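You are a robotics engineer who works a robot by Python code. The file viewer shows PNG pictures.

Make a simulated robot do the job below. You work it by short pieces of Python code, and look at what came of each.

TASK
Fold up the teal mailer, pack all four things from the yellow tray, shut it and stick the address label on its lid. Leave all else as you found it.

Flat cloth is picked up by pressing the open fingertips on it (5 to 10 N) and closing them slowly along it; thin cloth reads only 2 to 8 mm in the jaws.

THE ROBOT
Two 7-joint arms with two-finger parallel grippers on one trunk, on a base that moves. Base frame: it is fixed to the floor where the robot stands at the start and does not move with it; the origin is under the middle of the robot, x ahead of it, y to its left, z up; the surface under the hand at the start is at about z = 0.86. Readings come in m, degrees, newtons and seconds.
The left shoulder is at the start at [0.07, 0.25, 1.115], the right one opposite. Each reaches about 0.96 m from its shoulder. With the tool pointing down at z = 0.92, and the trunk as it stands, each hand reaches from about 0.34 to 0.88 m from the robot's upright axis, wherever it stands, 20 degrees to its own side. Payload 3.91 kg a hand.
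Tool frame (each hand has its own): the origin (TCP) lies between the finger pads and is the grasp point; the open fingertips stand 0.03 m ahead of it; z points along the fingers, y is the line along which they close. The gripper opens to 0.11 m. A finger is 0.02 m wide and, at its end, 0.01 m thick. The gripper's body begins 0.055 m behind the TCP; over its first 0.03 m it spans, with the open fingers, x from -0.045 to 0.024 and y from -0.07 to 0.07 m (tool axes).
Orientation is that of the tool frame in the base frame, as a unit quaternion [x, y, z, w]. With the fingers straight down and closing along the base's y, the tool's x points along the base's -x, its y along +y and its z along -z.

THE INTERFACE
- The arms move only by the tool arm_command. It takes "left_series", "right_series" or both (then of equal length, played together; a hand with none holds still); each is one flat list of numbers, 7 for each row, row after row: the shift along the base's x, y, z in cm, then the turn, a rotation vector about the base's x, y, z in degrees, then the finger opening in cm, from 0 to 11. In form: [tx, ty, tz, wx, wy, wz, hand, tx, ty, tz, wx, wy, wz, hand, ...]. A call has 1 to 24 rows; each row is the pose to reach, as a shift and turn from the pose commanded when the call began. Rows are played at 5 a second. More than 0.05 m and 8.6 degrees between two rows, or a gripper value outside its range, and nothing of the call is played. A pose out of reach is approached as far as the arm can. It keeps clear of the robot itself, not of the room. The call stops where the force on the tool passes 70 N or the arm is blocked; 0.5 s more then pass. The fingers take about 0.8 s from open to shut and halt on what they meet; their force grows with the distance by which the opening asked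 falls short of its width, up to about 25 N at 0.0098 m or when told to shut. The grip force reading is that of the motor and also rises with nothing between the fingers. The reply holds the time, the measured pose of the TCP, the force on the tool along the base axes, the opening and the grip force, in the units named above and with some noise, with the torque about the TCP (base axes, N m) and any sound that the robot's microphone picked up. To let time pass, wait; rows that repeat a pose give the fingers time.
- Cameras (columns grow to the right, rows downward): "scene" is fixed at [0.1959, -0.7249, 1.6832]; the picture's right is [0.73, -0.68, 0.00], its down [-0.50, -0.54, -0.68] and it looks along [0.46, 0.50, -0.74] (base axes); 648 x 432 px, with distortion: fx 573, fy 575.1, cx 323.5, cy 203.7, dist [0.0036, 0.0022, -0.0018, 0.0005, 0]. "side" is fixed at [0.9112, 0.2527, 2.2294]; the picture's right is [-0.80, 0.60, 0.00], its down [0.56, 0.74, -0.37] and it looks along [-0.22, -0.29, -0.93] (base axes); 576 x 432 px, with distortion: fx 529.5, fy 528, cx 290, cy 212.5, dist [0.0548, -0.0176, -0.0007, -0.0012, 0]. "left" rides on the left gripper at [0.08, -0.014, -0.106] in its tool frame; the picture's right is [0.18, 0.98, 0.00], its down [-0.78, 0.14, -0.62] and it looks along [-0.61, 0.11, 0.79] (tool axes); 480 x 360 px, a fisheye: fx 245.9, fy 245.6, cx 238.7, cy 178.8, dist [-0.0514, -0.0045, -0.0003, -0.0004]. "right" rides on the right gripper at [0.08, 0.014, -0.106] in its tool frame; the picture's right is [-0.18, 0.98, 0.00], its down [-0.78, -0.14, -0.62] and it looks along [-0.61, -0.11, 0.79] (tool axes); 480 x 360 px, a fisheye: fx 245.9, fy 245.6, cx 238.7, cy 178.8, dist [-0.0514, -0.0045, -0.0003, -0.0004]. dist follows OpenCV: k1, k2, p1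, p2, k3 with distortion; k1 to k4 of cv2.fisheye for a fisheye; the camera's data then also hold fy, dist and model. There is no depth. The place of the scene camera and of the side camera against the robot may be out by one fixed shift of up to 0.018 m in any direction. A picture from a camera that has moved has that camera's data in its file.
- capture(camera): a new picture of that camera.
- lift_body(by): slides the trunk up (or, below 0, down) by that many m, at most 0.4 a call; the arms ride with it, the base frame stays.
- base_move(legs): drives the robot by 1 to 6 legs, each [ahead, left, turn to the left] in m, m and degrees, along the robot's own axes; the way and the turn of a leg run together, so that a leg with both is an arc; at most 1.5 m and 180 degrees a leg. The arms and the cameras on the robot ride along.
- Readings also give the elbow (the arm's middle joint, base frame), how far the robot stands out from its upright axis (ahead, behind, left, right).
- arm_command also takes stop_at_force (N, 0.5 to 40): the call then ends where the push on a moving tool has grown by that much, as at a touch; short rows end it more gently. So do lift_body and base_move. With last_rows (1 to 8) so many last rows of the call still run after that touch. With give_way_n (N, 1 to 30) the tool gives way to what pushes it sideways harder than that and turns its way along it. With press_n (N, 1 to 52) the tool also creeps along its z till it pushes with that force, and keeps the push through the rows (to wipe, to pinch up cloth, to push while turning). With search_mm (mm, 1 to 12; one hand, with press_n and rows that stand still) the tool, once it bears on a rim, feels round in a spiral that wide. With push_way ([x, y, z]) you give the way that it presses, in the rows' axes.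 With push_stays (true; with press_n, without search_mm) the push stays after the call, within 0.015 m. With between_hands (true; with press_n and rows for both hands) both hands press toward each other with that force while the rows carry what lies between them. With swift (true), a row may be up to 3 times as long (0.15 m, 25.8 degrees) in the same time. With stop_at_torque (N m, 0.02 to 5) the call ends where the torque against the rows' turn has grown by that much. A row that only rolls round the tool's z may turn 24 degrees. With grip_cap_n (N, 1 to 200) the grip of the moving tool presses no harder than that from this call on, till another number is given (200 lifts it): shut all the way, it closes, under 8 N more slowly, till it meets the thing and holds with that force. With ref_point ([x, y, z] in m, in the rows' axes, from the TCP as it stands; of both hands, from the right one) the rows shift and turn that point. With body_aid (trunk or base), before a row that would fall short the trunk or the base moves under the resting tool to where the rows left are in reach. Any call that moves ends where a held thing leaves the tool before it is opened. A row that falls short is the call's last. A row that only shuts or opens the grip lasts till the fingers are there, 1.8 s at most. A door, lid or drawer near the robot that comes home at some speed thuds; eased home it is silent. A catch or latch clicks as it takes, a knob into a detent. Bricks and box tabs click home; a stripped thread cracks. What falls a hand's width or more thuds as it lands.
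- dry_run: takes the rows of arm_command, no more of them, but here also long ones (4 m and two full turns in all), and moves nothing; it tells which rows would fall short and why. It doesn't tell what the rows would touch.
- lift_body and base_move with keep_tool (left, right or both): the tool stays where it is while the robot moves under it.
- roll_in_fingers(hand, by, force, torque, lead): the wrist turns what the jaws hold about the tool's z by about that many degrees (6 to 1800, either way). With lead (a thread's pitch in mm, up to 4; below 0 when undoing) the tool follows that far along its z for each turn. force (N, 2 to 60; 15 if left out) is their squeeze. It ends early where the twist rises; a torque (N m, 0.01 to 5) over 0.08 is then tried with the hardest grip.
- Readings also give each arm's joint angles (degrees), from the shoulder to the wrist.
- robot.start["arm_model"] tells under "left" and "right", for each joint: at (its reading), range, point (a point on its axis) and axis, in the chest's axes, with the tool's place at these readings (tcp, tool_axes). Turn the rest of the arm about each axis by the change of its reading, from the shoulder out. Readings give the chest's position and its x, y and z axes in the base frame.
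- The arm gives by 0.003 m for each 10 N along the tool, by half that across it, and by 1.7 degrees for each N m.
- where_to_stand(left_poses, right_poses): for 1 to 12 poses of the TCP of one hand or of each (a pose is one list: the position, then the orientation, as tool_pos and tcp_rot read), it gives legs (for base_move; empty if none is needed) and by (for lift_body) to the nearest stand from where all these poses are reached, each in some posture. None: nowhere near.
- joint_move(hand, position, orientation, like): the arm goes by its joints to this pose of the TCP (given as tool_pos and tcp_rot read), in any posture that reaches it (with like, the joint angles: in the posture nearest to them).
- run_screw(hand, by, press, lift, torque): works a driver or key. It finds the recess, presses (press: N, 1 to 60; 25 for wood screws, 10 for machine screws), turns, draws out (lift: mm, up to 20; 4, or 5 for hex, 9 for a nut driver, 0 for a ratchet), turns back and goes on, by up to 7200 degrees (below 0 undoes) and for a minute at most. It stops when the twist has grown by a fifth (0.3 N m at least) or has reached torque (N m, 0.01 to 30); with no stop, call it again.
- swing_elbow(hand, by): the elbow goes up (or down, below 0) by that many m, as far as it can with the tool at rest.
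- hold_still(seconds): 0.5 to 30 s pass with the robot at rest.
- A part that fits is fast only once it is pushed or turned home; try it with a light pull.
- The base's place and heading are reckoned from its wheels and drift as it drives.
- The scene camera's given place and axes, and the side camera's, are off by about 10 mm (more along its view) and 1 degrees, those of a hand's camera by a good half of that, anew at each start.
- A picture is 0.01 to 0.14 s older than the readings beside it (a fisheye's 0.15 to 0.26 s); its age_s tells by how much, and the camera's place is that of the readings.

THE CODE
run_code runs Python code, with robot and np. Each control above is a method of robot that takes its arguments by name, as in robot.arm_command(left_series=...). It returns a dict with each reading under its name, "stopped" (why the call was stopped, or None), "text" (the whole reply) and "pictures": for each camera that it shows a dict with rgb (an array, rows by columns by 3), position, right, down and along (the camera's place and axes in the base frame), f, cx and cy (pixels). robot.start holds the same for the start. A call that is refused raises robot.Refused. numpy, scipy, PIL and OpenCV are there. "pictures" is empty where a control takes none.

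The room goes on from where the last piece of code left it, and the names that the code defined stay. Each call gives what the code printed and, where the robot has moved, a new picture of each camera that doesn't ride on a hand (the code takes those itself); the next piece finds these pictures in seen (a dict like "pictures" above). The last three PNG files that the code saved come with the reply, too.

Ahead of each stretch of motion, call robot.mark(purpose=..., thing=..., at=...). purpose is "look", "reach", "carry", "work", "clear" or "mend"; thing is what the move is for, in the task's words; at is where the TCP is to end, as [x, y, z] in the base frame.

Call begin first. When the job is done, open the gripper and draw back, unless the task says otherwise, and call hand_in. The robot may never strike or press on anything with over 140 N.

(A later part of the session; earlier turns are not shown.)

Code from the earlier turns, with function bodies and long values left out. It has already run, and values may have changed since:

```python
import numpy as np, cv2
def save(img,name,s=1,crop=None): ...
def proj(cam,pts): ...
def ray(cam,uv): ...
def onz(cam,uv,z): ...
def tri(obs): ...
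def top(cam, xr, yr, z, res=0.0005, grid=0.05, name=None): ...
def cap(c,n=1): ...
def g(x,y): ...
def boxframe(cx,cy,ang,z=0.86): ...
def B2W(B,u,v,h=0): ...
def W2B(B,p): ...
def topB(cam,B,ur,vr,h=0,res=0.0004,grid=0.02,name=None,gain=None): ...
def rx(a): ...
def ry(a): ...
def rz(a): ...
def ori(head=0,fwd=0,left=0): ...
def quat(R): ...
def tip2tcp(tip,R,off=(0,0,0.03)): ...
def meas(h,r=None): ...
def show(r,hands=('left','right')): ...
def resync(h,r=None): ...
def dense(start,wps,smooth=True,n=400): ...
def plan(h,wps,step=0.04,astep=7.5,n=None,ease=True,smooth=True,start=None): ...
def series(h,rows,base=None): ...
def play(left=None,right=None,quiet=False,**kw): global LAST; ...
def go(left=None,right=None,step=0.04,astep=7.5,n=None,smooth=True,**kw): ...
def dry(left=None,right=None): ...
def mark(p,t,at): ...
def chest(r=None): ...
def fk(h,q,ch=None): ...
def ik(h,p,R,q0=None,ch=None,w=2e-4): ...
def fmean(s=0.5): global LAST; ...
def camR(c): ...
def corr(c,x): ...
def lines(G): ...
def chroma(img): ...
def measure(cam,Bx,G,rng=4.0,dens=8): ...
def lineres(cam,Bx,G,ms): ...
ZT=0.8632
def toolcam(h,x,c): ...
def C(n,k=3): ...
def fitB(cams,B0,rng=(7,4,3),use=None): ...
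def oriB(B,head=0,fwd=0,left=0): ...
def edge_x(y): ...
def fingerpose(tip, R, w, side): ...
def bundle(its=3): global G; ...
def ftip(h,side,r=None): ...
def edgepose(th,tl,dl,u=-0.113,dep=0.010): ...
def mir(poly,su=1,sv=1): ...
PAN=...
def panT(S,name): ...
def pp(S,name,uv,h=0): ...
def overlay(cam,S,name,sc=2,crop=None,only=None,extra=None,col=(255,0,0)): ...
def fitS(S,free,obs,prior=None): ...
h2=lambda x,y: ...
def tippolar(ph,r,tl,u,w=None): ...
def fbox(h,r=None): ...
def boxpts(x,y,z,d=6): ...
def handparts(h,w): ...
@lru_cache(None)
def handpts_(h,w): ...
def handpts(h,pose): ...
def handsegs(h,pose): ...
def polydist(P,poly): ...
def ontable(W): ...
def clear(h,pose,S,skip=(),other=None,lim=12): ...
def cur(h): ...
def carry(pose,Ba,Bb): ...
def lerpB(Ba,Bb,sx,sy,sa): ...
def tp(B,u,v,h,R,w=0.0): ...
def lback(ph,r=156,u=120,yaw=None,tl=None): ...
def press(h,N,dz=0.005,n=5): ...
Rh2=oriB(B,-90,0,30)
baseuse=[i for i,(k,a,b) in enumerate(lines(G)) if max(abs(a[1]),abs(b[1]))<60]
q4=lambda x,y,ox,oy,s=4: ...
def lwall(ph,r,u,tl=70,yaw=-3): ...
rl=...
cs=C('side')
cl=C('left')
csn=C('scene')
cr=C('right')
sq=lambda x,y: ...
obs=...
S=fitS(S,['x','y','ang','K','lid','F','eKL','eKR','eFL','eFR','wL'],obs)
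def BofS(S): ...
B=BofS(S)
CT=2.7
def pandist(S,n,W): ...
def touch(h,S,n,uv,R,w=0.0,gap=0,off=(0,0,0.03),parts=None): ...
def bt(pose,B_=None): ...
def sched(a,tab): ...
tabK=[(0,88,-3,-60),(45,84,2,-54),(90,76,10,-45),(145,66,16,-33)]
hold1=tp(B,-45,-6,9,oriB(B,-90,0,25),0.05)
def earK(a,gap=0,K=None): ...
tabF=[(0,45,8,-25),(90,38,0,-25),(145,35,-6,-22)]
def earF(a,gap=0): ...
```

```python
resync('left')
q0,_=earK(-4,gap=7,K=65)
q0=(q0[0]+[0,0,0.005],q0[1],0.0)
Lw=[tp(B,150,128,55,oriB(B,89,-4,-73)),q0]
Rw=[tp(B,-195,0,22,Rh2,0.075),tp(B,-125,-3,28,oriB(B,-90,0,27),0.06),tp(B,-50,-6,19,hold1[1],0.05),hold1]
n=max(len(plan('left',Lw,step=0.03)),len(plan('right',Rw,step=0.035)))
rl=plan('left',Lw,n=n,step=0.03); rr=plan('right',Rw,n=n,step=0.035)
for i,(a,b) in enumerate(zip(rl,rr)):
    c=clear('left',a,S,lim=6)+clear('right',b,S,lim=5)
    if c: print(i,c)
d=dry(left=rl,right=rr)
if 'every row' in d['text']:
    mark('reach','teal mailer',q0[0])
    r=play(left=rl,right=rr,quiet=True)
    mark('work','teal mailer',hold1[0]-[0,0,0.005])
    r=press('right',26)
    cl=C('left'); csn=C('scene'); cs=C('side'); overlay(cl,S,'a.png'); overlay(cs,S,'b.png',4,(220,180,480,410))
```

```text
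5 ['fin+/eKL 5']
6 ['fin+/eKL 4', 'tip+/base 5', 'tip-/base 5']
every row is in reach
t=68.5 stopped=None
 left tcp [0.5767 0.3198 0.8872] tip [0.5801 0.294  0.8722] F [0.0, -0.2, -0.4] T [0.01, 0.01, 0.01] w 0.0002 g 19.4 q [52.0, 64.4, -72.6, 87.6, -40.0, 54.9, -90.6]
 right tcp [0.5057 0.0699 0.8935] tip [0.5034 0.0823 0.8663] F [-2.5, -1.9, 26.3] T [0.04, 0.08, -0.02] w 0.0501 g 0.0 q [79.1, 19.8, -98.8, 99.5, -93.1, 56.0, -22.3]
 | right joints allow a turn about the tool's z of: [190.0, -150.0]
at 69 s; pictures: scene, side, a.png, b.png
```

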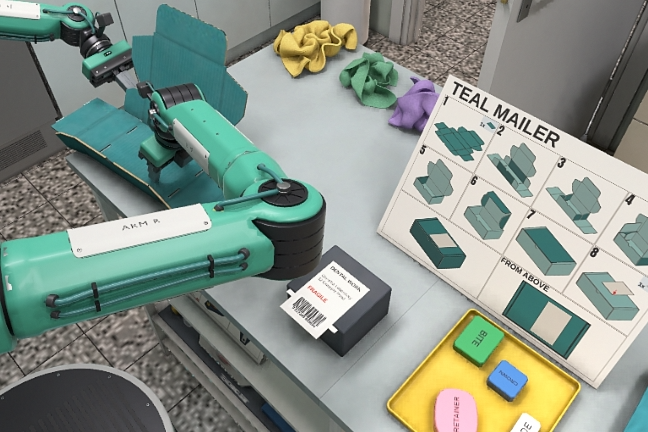

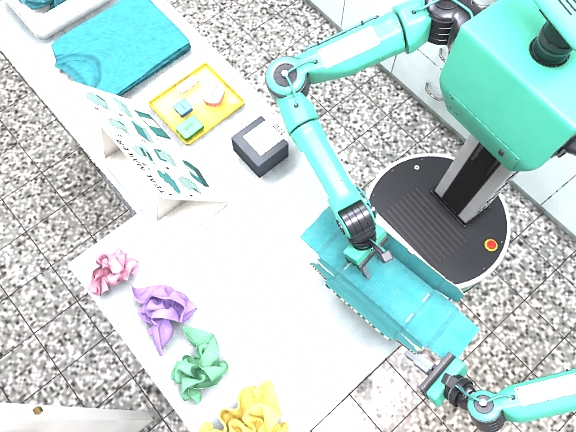

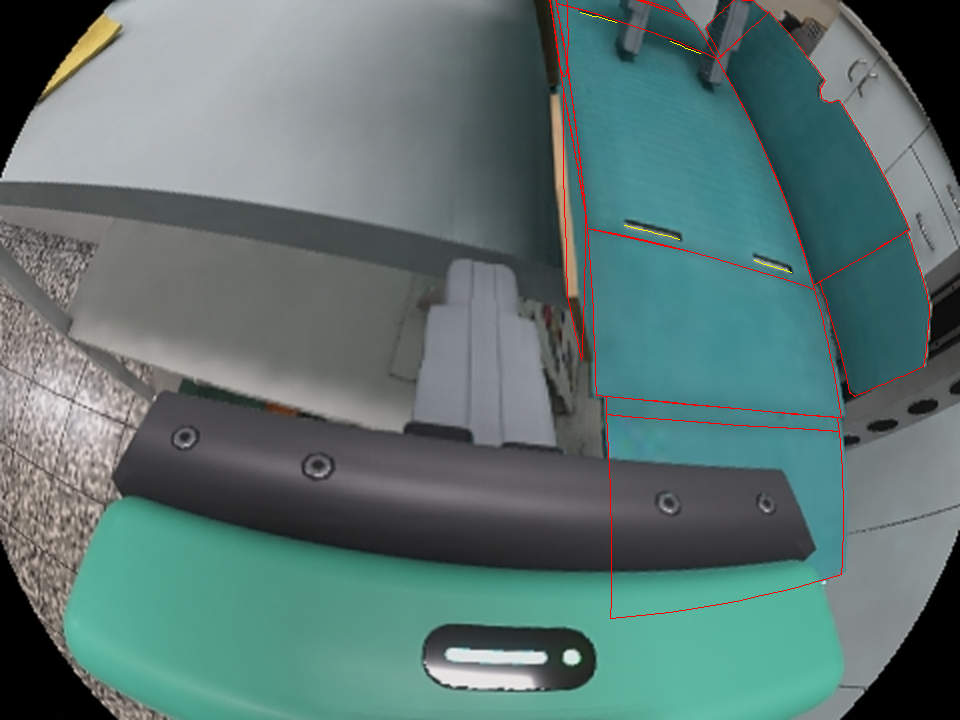

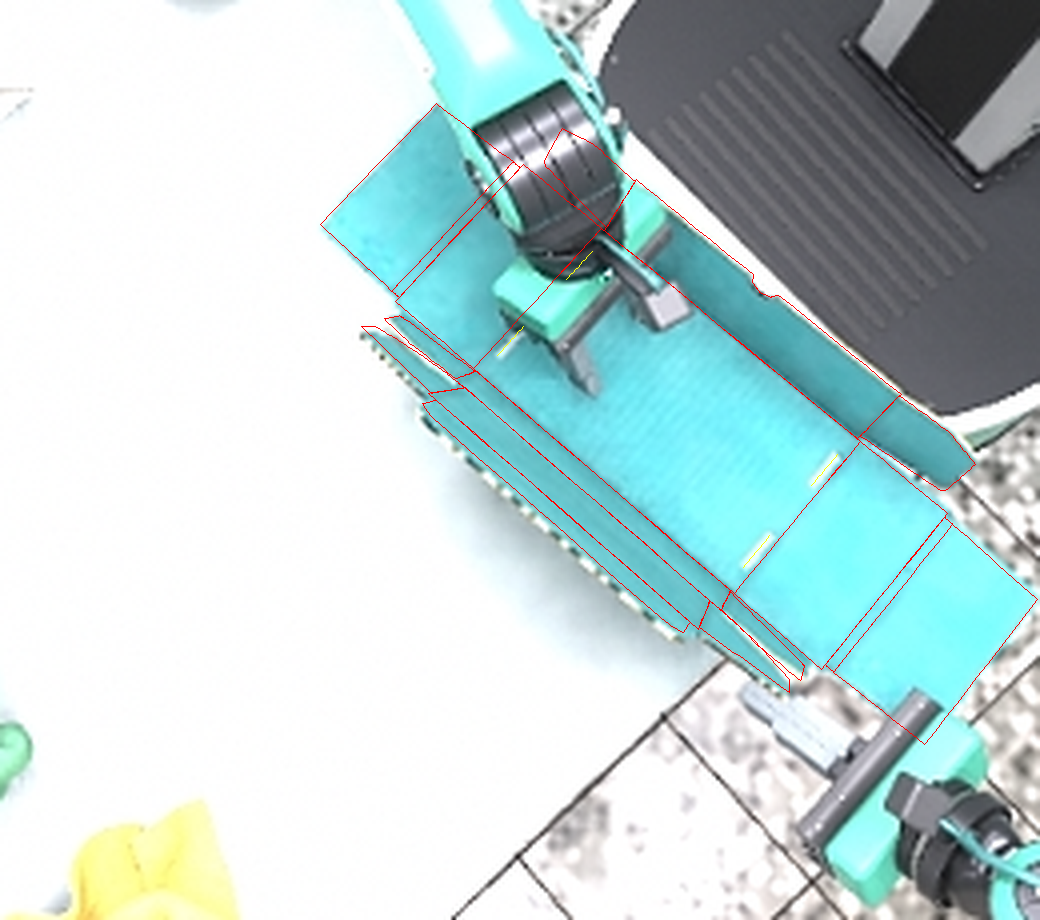

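```python
resync('left')
wps=[earK(a)[0] for a in(20,45,70,90,110,130,146)]
rl=plan('left',wps,step=0.016)
d=dry(left=rl)
if 'every row' in d['text']:
    mark('work','teal mailer',rl[-1][0])
    r=play(left=rl+[rl[-1]])
    cl=C('left'); csn=C('scene'); cs=C('side'); s=earK(146)[1]; overlay(cl,s,'a.png'); overlay(cs,s,'b.png',4,(220,180,480,410))
```

```text
every row is in reach
t=71.8 stopped=None
 left tcp [0.5254 0.2187 0.9228] tip [0.5359 0.2042 0.8987] F [0.4, 0.0, 1.1] T [-0.01, -0.02, 0.02] w 0.0002 g 19.1 q [65.1, 65.1, -83.3, 121.2, -109.7, 45.2, -45.9]
 right tcp [0.5057 0.0699 0.8936] tip [0.5034 0.0823 0.8664] F [-2.6, -0.8, 25.0] T [0.05, 0.1, -0.04] w 0.0501 g 0.1 q [79.2, 19.8, -98.7, 99.5, -93.0, 56.1, -22.2]
 | left joints allow a turn about the tool's z of: [130.0, -220.0]
at 72 s; pictures: scene, side, a.png, b.png
```

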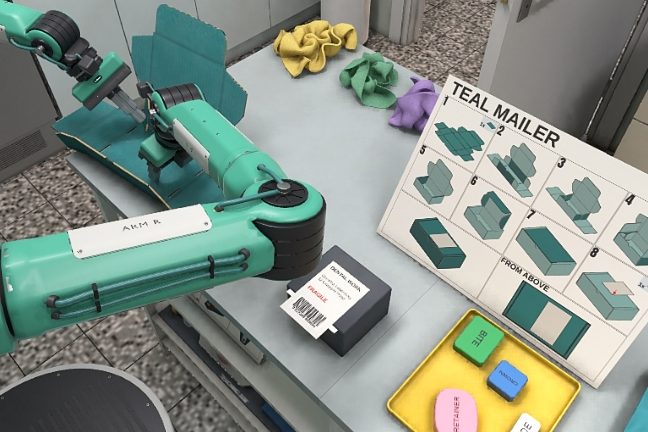

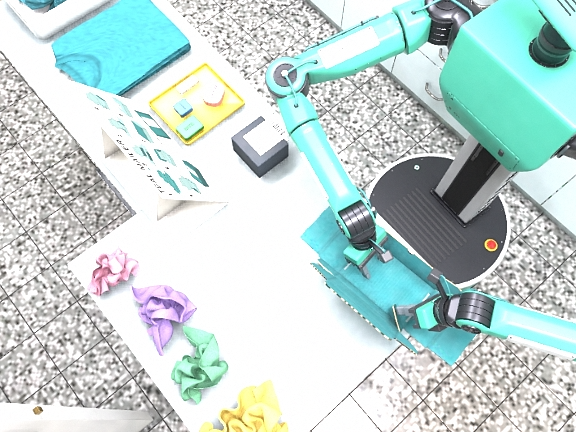

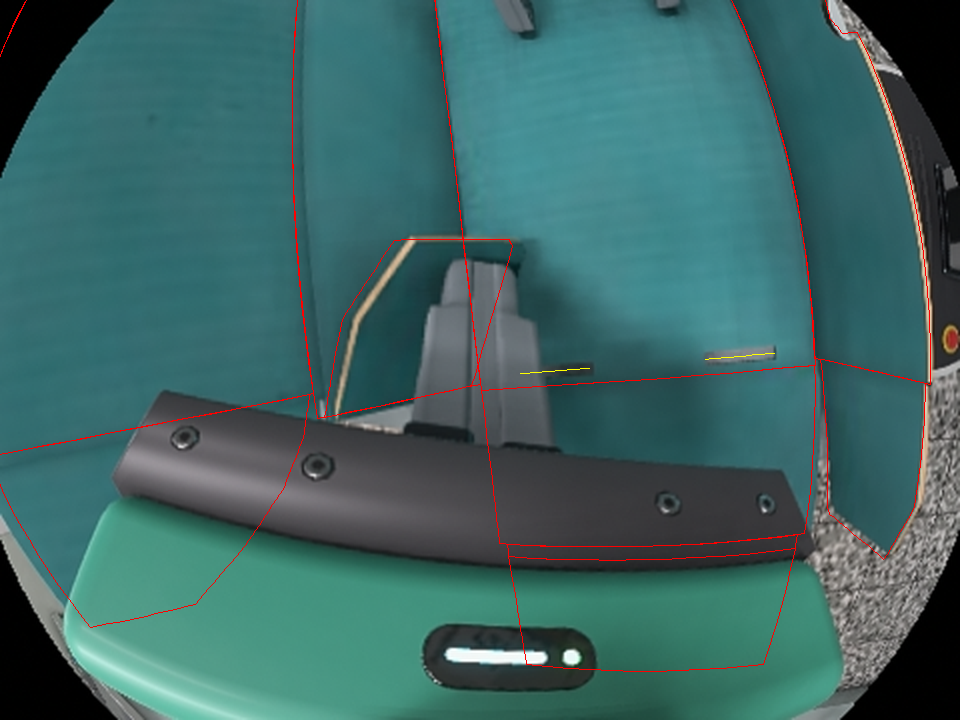

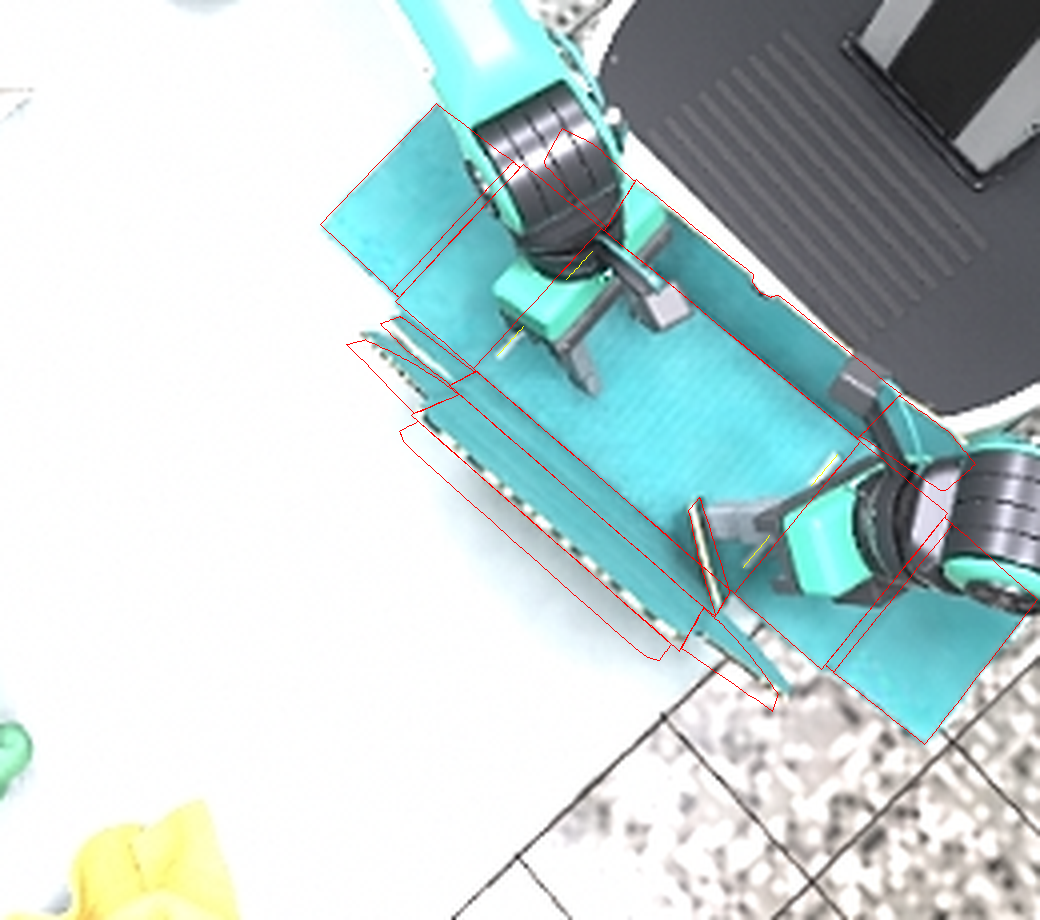

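```python
def earFq(a,gap=0,F=None,tab=tabF):
    s=dict(S,eKL=70,eFL=a,F=F or np.interp(a,[-7,20,70,100,145],[75.5,86,81,76,72]))
    return touch('left',s,'eFL',(105+47,-66.1-20),oriB(B,*sched(a,tab)),gap=gap),s
qf,_=earFq(-7,gap=7); qf=(qf[0]+[0,0,0.006],qf[1],0.0)
def withR(q,R): return (tip2tcp(q[0]+q[1][:,2]*0.03,R),R,q[2])
Lw=[withR(earK(120)[0],oriB(B,64,14,-33)),withR(earK(90)[0],oriB(B,61,12,-32)),tp(B,150,18,32,oriB(B,56,10,-30)),tp(B,186,-55,26,oriB(B,50,9,-27)),tp(B,184,-100,20,oriB(B,47,8,-26)),qf]
rl=plan('left',Lw,step=0.026)
for i,q in enumerate(rl):
    c=clear('left',q,dict(S,eKL=72),lim=6)
    if c: print(i,bt(q),c)
d=dry(left=rl)
if 'every row' in d['text']:
    mark('reach','teal mailer',rl[-1][0])
    r=play(left=rl)
    cl=C('left'); csn=C('scene'); cs=C('side'); S['eKL']=72; overlay(cl,S,'a.png'); overlay(cs,S,'b.png',4,(220,180,480,410))
```

```text
1 [105.  33.  39.] ['tip+/eKL 0', 'fin+/eKL 0', 'tip-/eKL 0', 'fin-/eKL 0']
2 [130.  28.  36.] ['tip+/eKL 1', 'tip-/eKL 0', 'fin-/eKL 1']
9 [ 160. -106.   17.] ['fin-/eFL 3']
10 [ 148. -108.   16.] ['fin-/eFL 6']
every row is in reach
t=75.2 stopped=None
 left tcp [0.3623 0.2638 0.9067] tip [0.3686 0.2521 0.8798] F [-0.4, 0.3, -0.7] T [-0.03, 0.01, 0.01] w 0.0002 g 19.9 q [57.7, 81.9, -85.5, 140.7, -114.3, 50.3, -63.5]
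 right tcp [0.5057 0.0699 0.8935] tip [0.5034 0.0823 0.8663] F [-1.4, -0.6, 25.7] T [0.04, 0.07, -0.03] w 0.0502 g 0.1 q [79.2, 19.8, -98.7, 99.4, -92.9, 56.1, -22.3]
 | left joints allow a turn about the tool's z of: [110.0, -230.0]
at 75 s; pictures: scene, side, a.png, b.png
```

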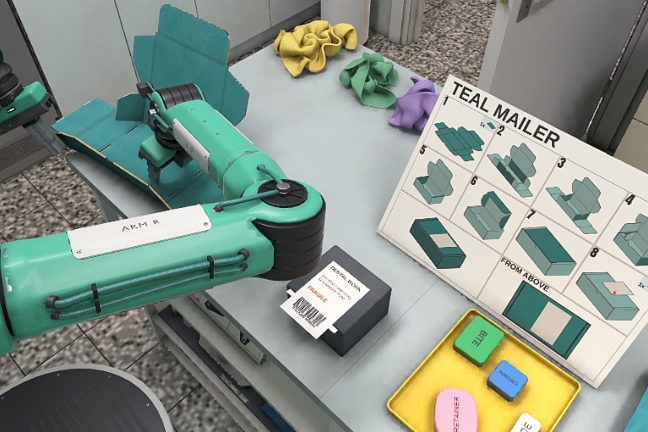

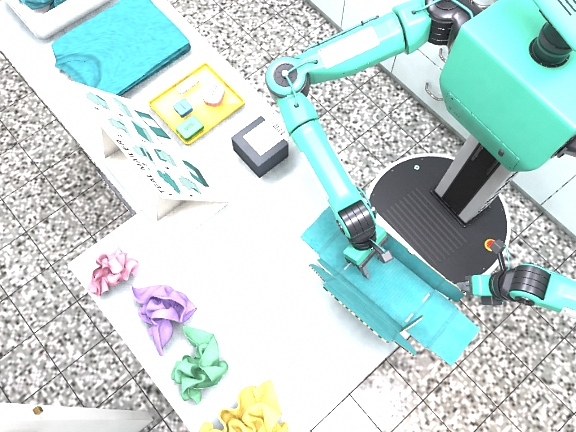

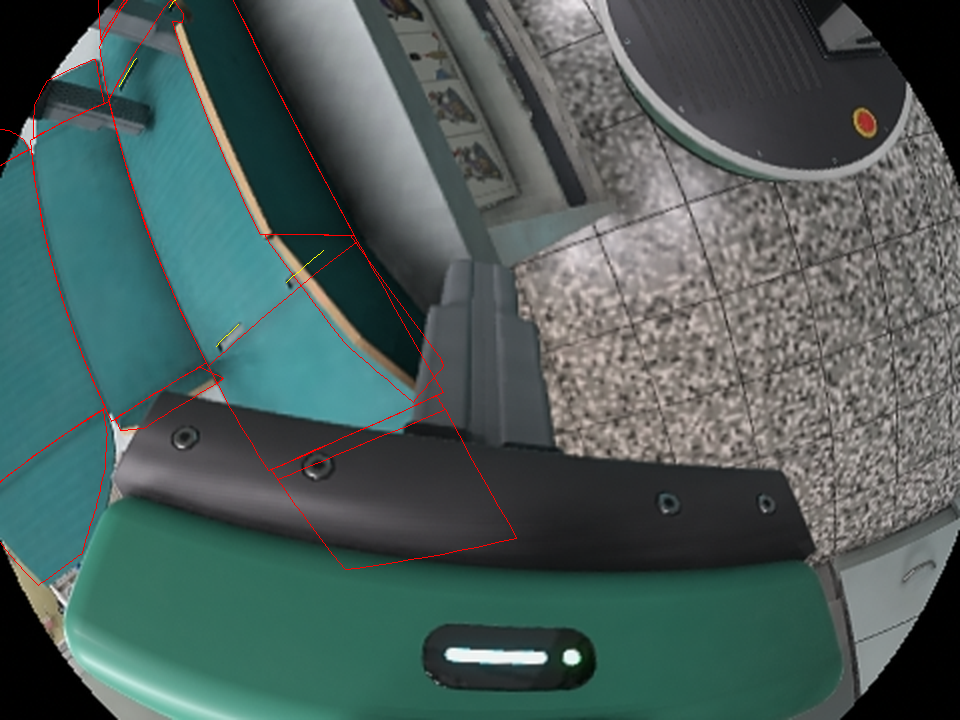

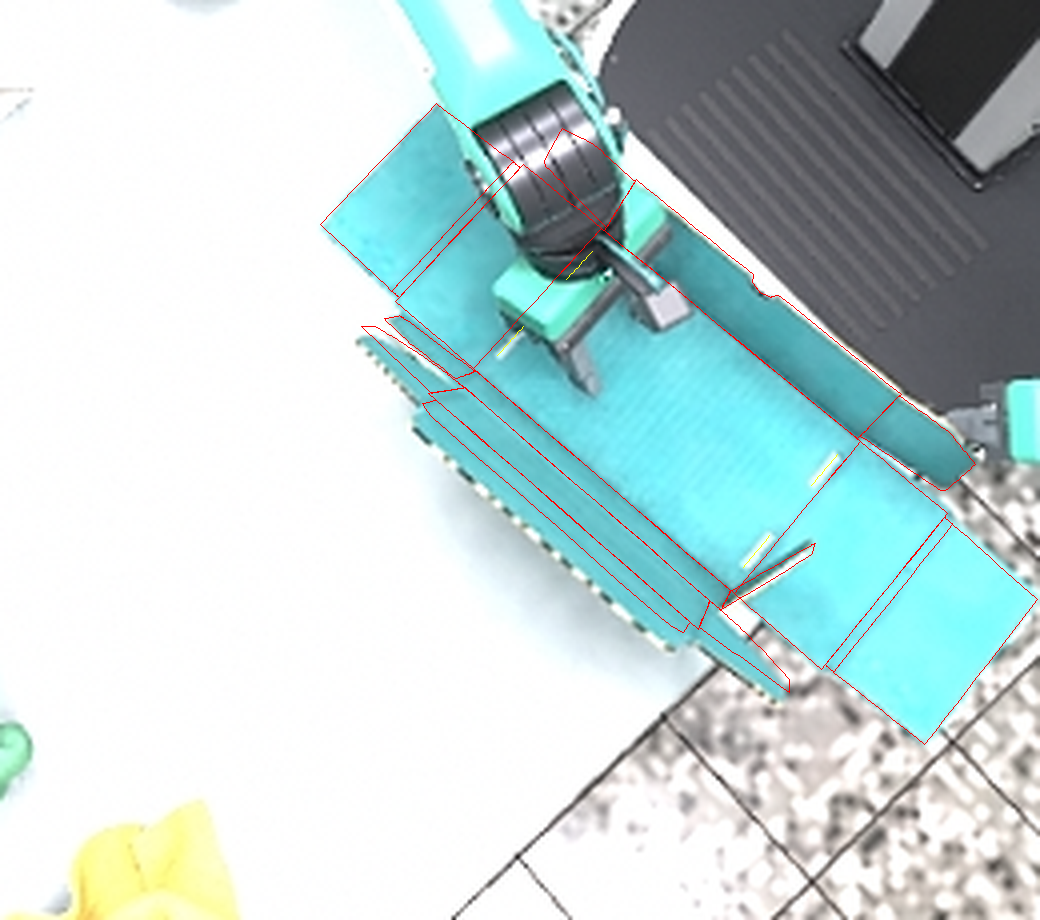

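```python
resync('left')
wps=[earFq(a)[0] for a in(20,45,70,90,110,130,147)]
rl=plan('left',wps,step=0.018)
for i,q in enumerate(rl):
    c=clear('left',q,S,skip=('eFL',),lim=6)
    if c: print(i,bt(q),c)
d=dry(left=rl)
if 'every row' in d['text']:
    mark('work','teal mailer',rl[-1][0])
    r=play(left=rl+[rl[-1]])
    cl=C('left'); csn=C('scene'); cs=C('side'); s=earFq(147)[1]; overlay(cl,s,'a.png'); overlay(cs,s,'b.png',4,(220,180,480,410))
```

```text
every row is in reach
t=77.7 stopped=None
 left tcp [0.4504 0.2019 0.9226] tip [0.4494 0.1903 0.8949] F [-0.1, 0.9, -0.5] T [-0.01, 0.0, 0.02] w 0.0002 g 19.6 q [69.0, 61.2, -84.7, 123.4, -92.7, 65.7, -75.6]
 right tcp [0.5057 0.0699 0.8935] tip [0.5034 0.0823 0.8663] F [-2.1, -0.5, 26.2] T [0.06, 0.09, -0.06] w 0.0502 g 0.0 q [79.3, 19.8, -98.6, 99.6, -92.9, 56.2, -22.2]
 | left joints allow a turn about the tool's z of: [90.0, -240.0]
at 78 s; pictures: scene, side, a.png, b.png
```

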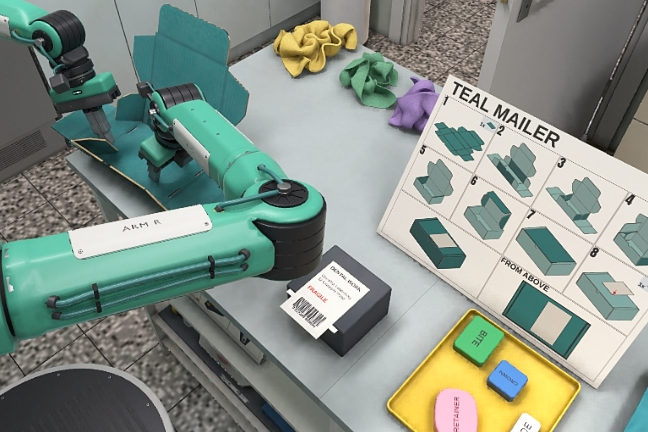

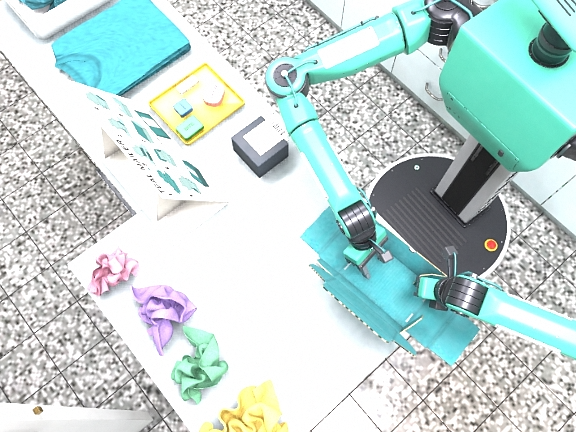

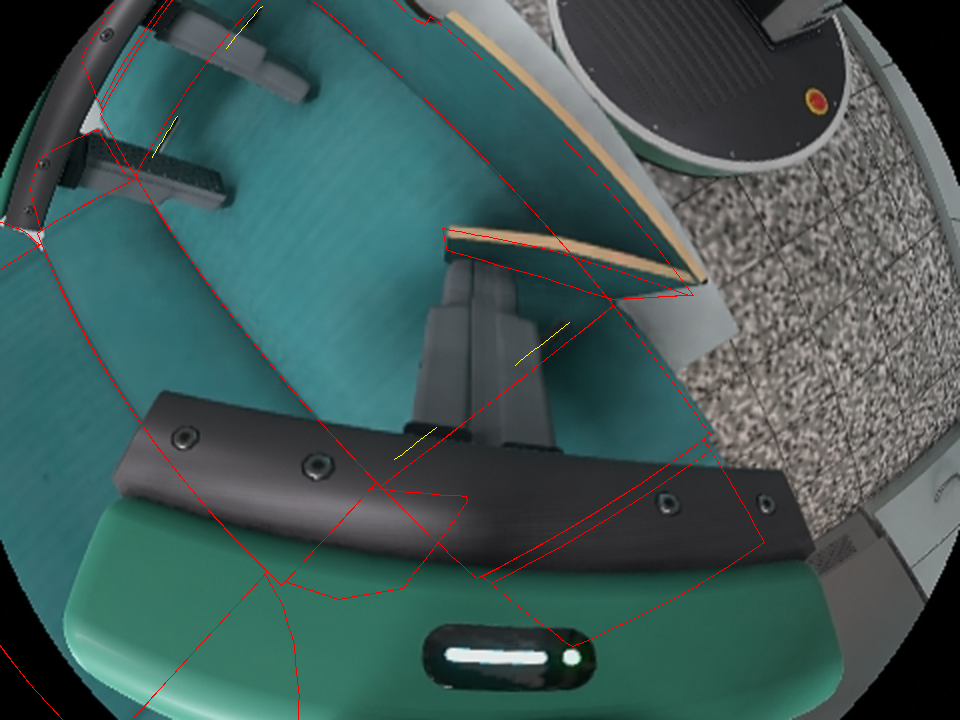

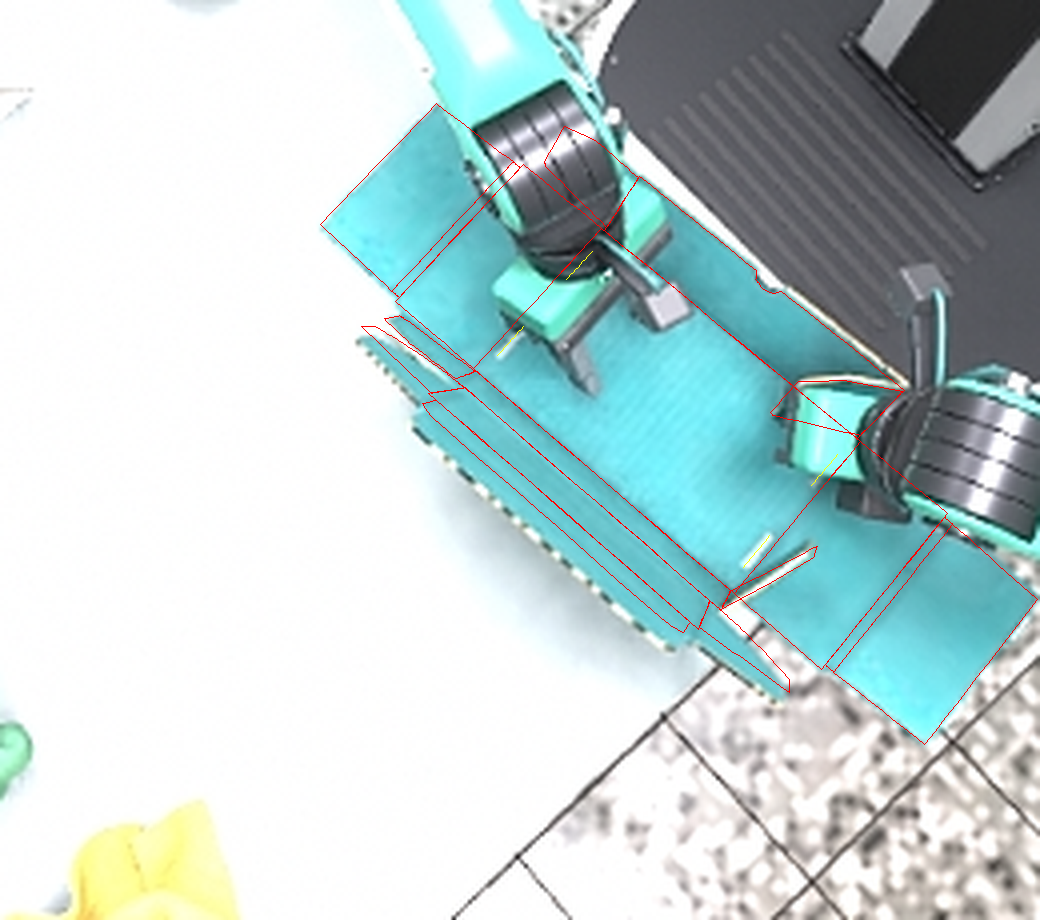

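```python
resync('left')
S.update(K=62.5,eKL=71,eFL=72,F=75)
wf=0.066
def flapS(a,ph,side='L',base=None,c1=None):
    c1=ph/2 if c1 is None else c1
    return dict(base or S,**{'o'+side:a,'s'+side:c1,'i'+side:ph-c1})
def edgeA(a,ph,tl=9,dep=14,gap=0,w=wf):
    s=flapS(a,ph); R=oriB(B,0,0,-tl)
    e=pp(s,'iL',(249,0),h=-CT*0.6)[0]+B['u']*gap/1000
    return (tip2tcp(e,R,(0,-w/2-0.010,0.03-dep/1000)),R,w)
pre=edgeA(0,0,gap=5)
Lw=[withR(earFq(120)[0],oriB(B,33,-5,-21)),withR(earFq(90)[0],oriB(B,28,-4,-19)),tp(B,152,-16,32,oriB(B,22,-3,-17)),tp(B,235,-4,36,oriB(B,8,-1,-12),0.04),(edgeA(0,0,gap=11)[0]+[0,0,0.022],pre[1],wf),pre]
rl=plan('left',Lw,step=0.028)
for i,q in enumerate(rl):
    c=clear('left',q,S,lim=6)
    if c: print(i,bt(q),c)
d=dry(left=rl)
seq=[(2,10),(5,20),(9,32),(11,45),(12,60),(14,70)]
for a,ph in seq: print(a,ph,bt(edgeA(a,ph)),clear('left',edgeA(a,ph),flapS(a,ph),lim=6))
if 'every row' in d['text']:
    mark('reach','teal mailer',rl[-1][0])
    r=play(left=rl)
    cl=C('left'); csn=C('scene'); cs=C('side'); overlay(cl,S,'a.png'); overlay(cs,S,'b.png',4,(220,180,480,410)); overlay(csn,S,'c.png',5,(0,0,250,220))
```

```text
0 [ 83. -30.  32.] ['fin+/eFL 5']
1 [109. -25.  31.] ['tip+/eFL 0', 'fin+/eFL 0', 'tip-/eFL 4', 'fin-/eFL 3']
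2 [136. -20.  30.] ['tip-/eFL 0', 'fin-/eFL 0']
10 [294.  -0. -22.] ['tip-/iL 5']
every row is in reach
2 10 [288.  -0.  -5.] ['tip-/iL 1']
5 20 [283.  -0.  14.] ['tip-/iL 1']
9 32 [273.  -0.  35.] ['tip-/iL 1']
11 45 [259.  -0.  50.] ['tip-/iL 0']
12 60 [242.  -0.  61.] ['tip-/iL 0']
14 70 [227.  -0.  67.] ['tip-/iL 0']
t=80.4 stopped=None
 left tcp [0.4448 0.4206 0.8686] tip [0.4456 0.4162 0.8389] F [0.2, -1.0, -0.4] T [-0.01, -0.01, 0.03] w 0.0661 g 0.1 q [64.4, 80.9, -86.8, 115.4, -97.2, 65.6, -135.6]
 right tcp [0.5058 0.0699 0.8936] tip [0.5035 0.0823 0.8664] F [-2.0, -0.5, 25.3] T [0.06, 0.1, -0.05] w 0.0502 g 0.0 q [79.2, 19.9, -98.6, 99.5, -92.9, 56.1, -22.3]
 | left joints allow a turn about the tool's z of: [30.0, -300.0]
at 80 s; pictures: scene, side, a.png, b.png, c.png
```

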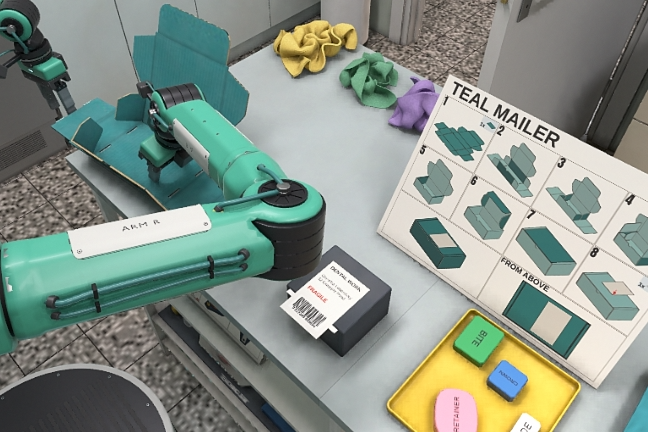

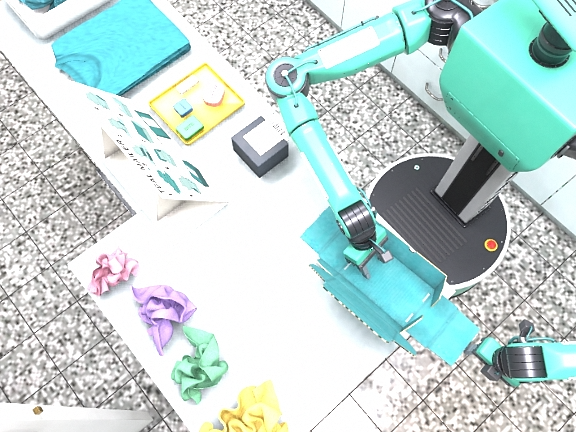

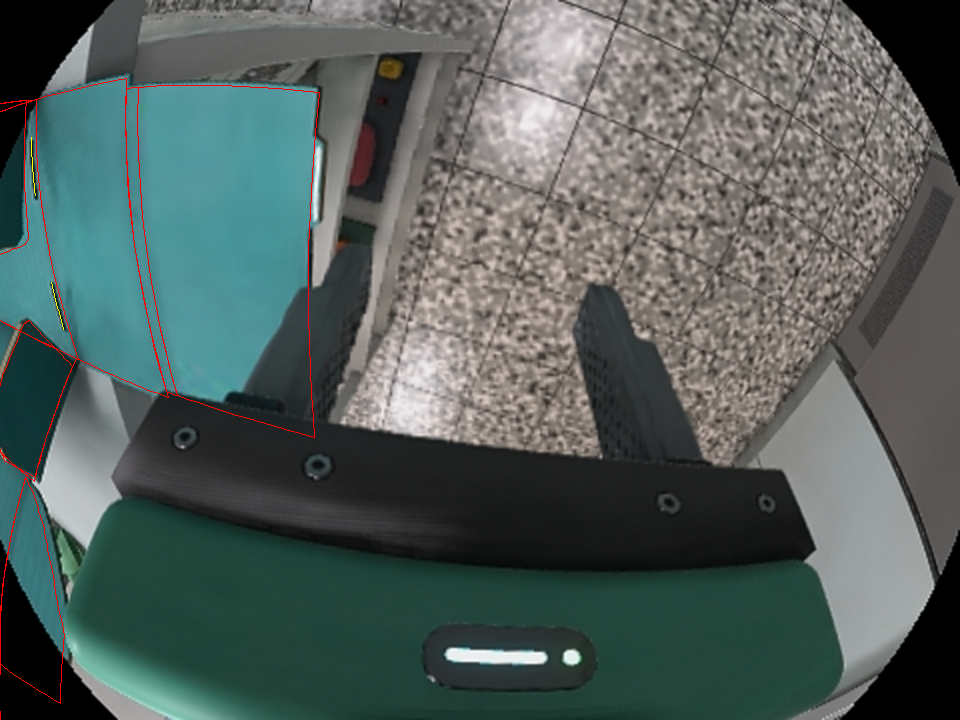

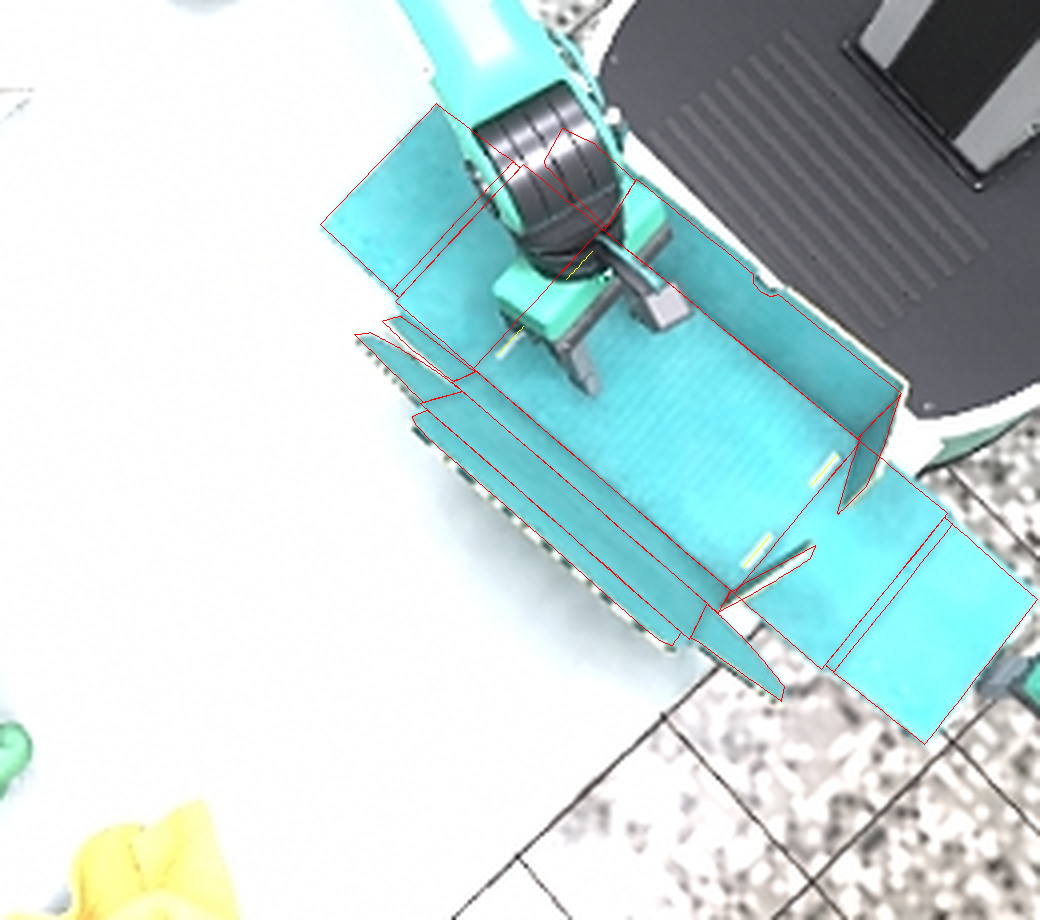

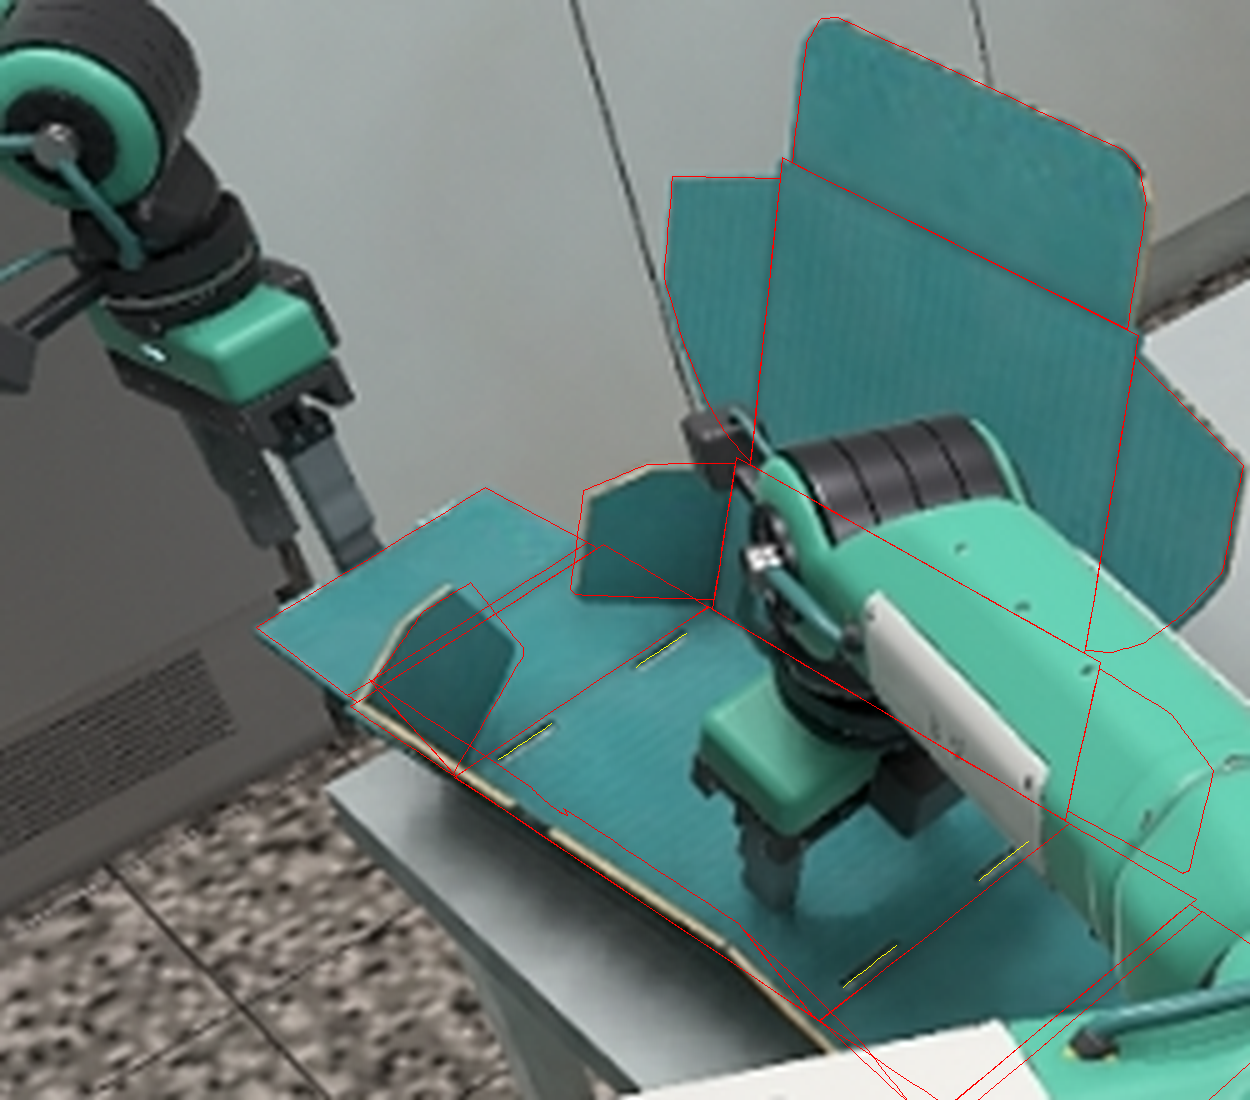

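```python
resync('left')
rl=[edgeA(0,0,gap=1),edgeA(0.5,4,gap=-0.8)]+[edgeA(a,ph,gap=-1.2) for a,ph in[(1.5,11),(4,20),(7,30),(10,41),(11,52),(12,62),(14,70)]]
mark('work','teal mailer',rl[-1][0])
r=play(left=rl+[rl[-1]])
cl=C('left'); csn=C('scene'); cs=C('side'); s=flapS(14,70); overlay(cl,s,'a.png',4,(0,0,260,260)); overlay(csn,s,'c.png',5,(0,0,250,220))
```

```text
!! off left [ 0.0035 -0.0016 -0.0008] 0.3
t=82.5 stopped=None
 left tcp [0.4625 0.3513 0.9589] tip [0.4632 0.3467 0.9293] F [-0.8, 1.3, 0.2] T [0.04, 0.07, -0.06] w 0.0655 g 0.0 q [75.4, 75.4, -83.8, 121.5, -92.0, 77.9, -124.5]
 right tcp [0.5059 0.0698 0.8935] tip [0.5036 0.0823 0.8663] F [-1.1, -1.1, 25.2] T [0.06, 0.06, -0.1] w 0.0502 g 0.1 q [79.3, 19.9, -98.6, 99.6, -92.9, 56.2, -22.1]
 | left joints allow a turn about the tool's z of: [40.0, -290.0]
at 83 s; pictures: scene, side, a.png, c.png
```

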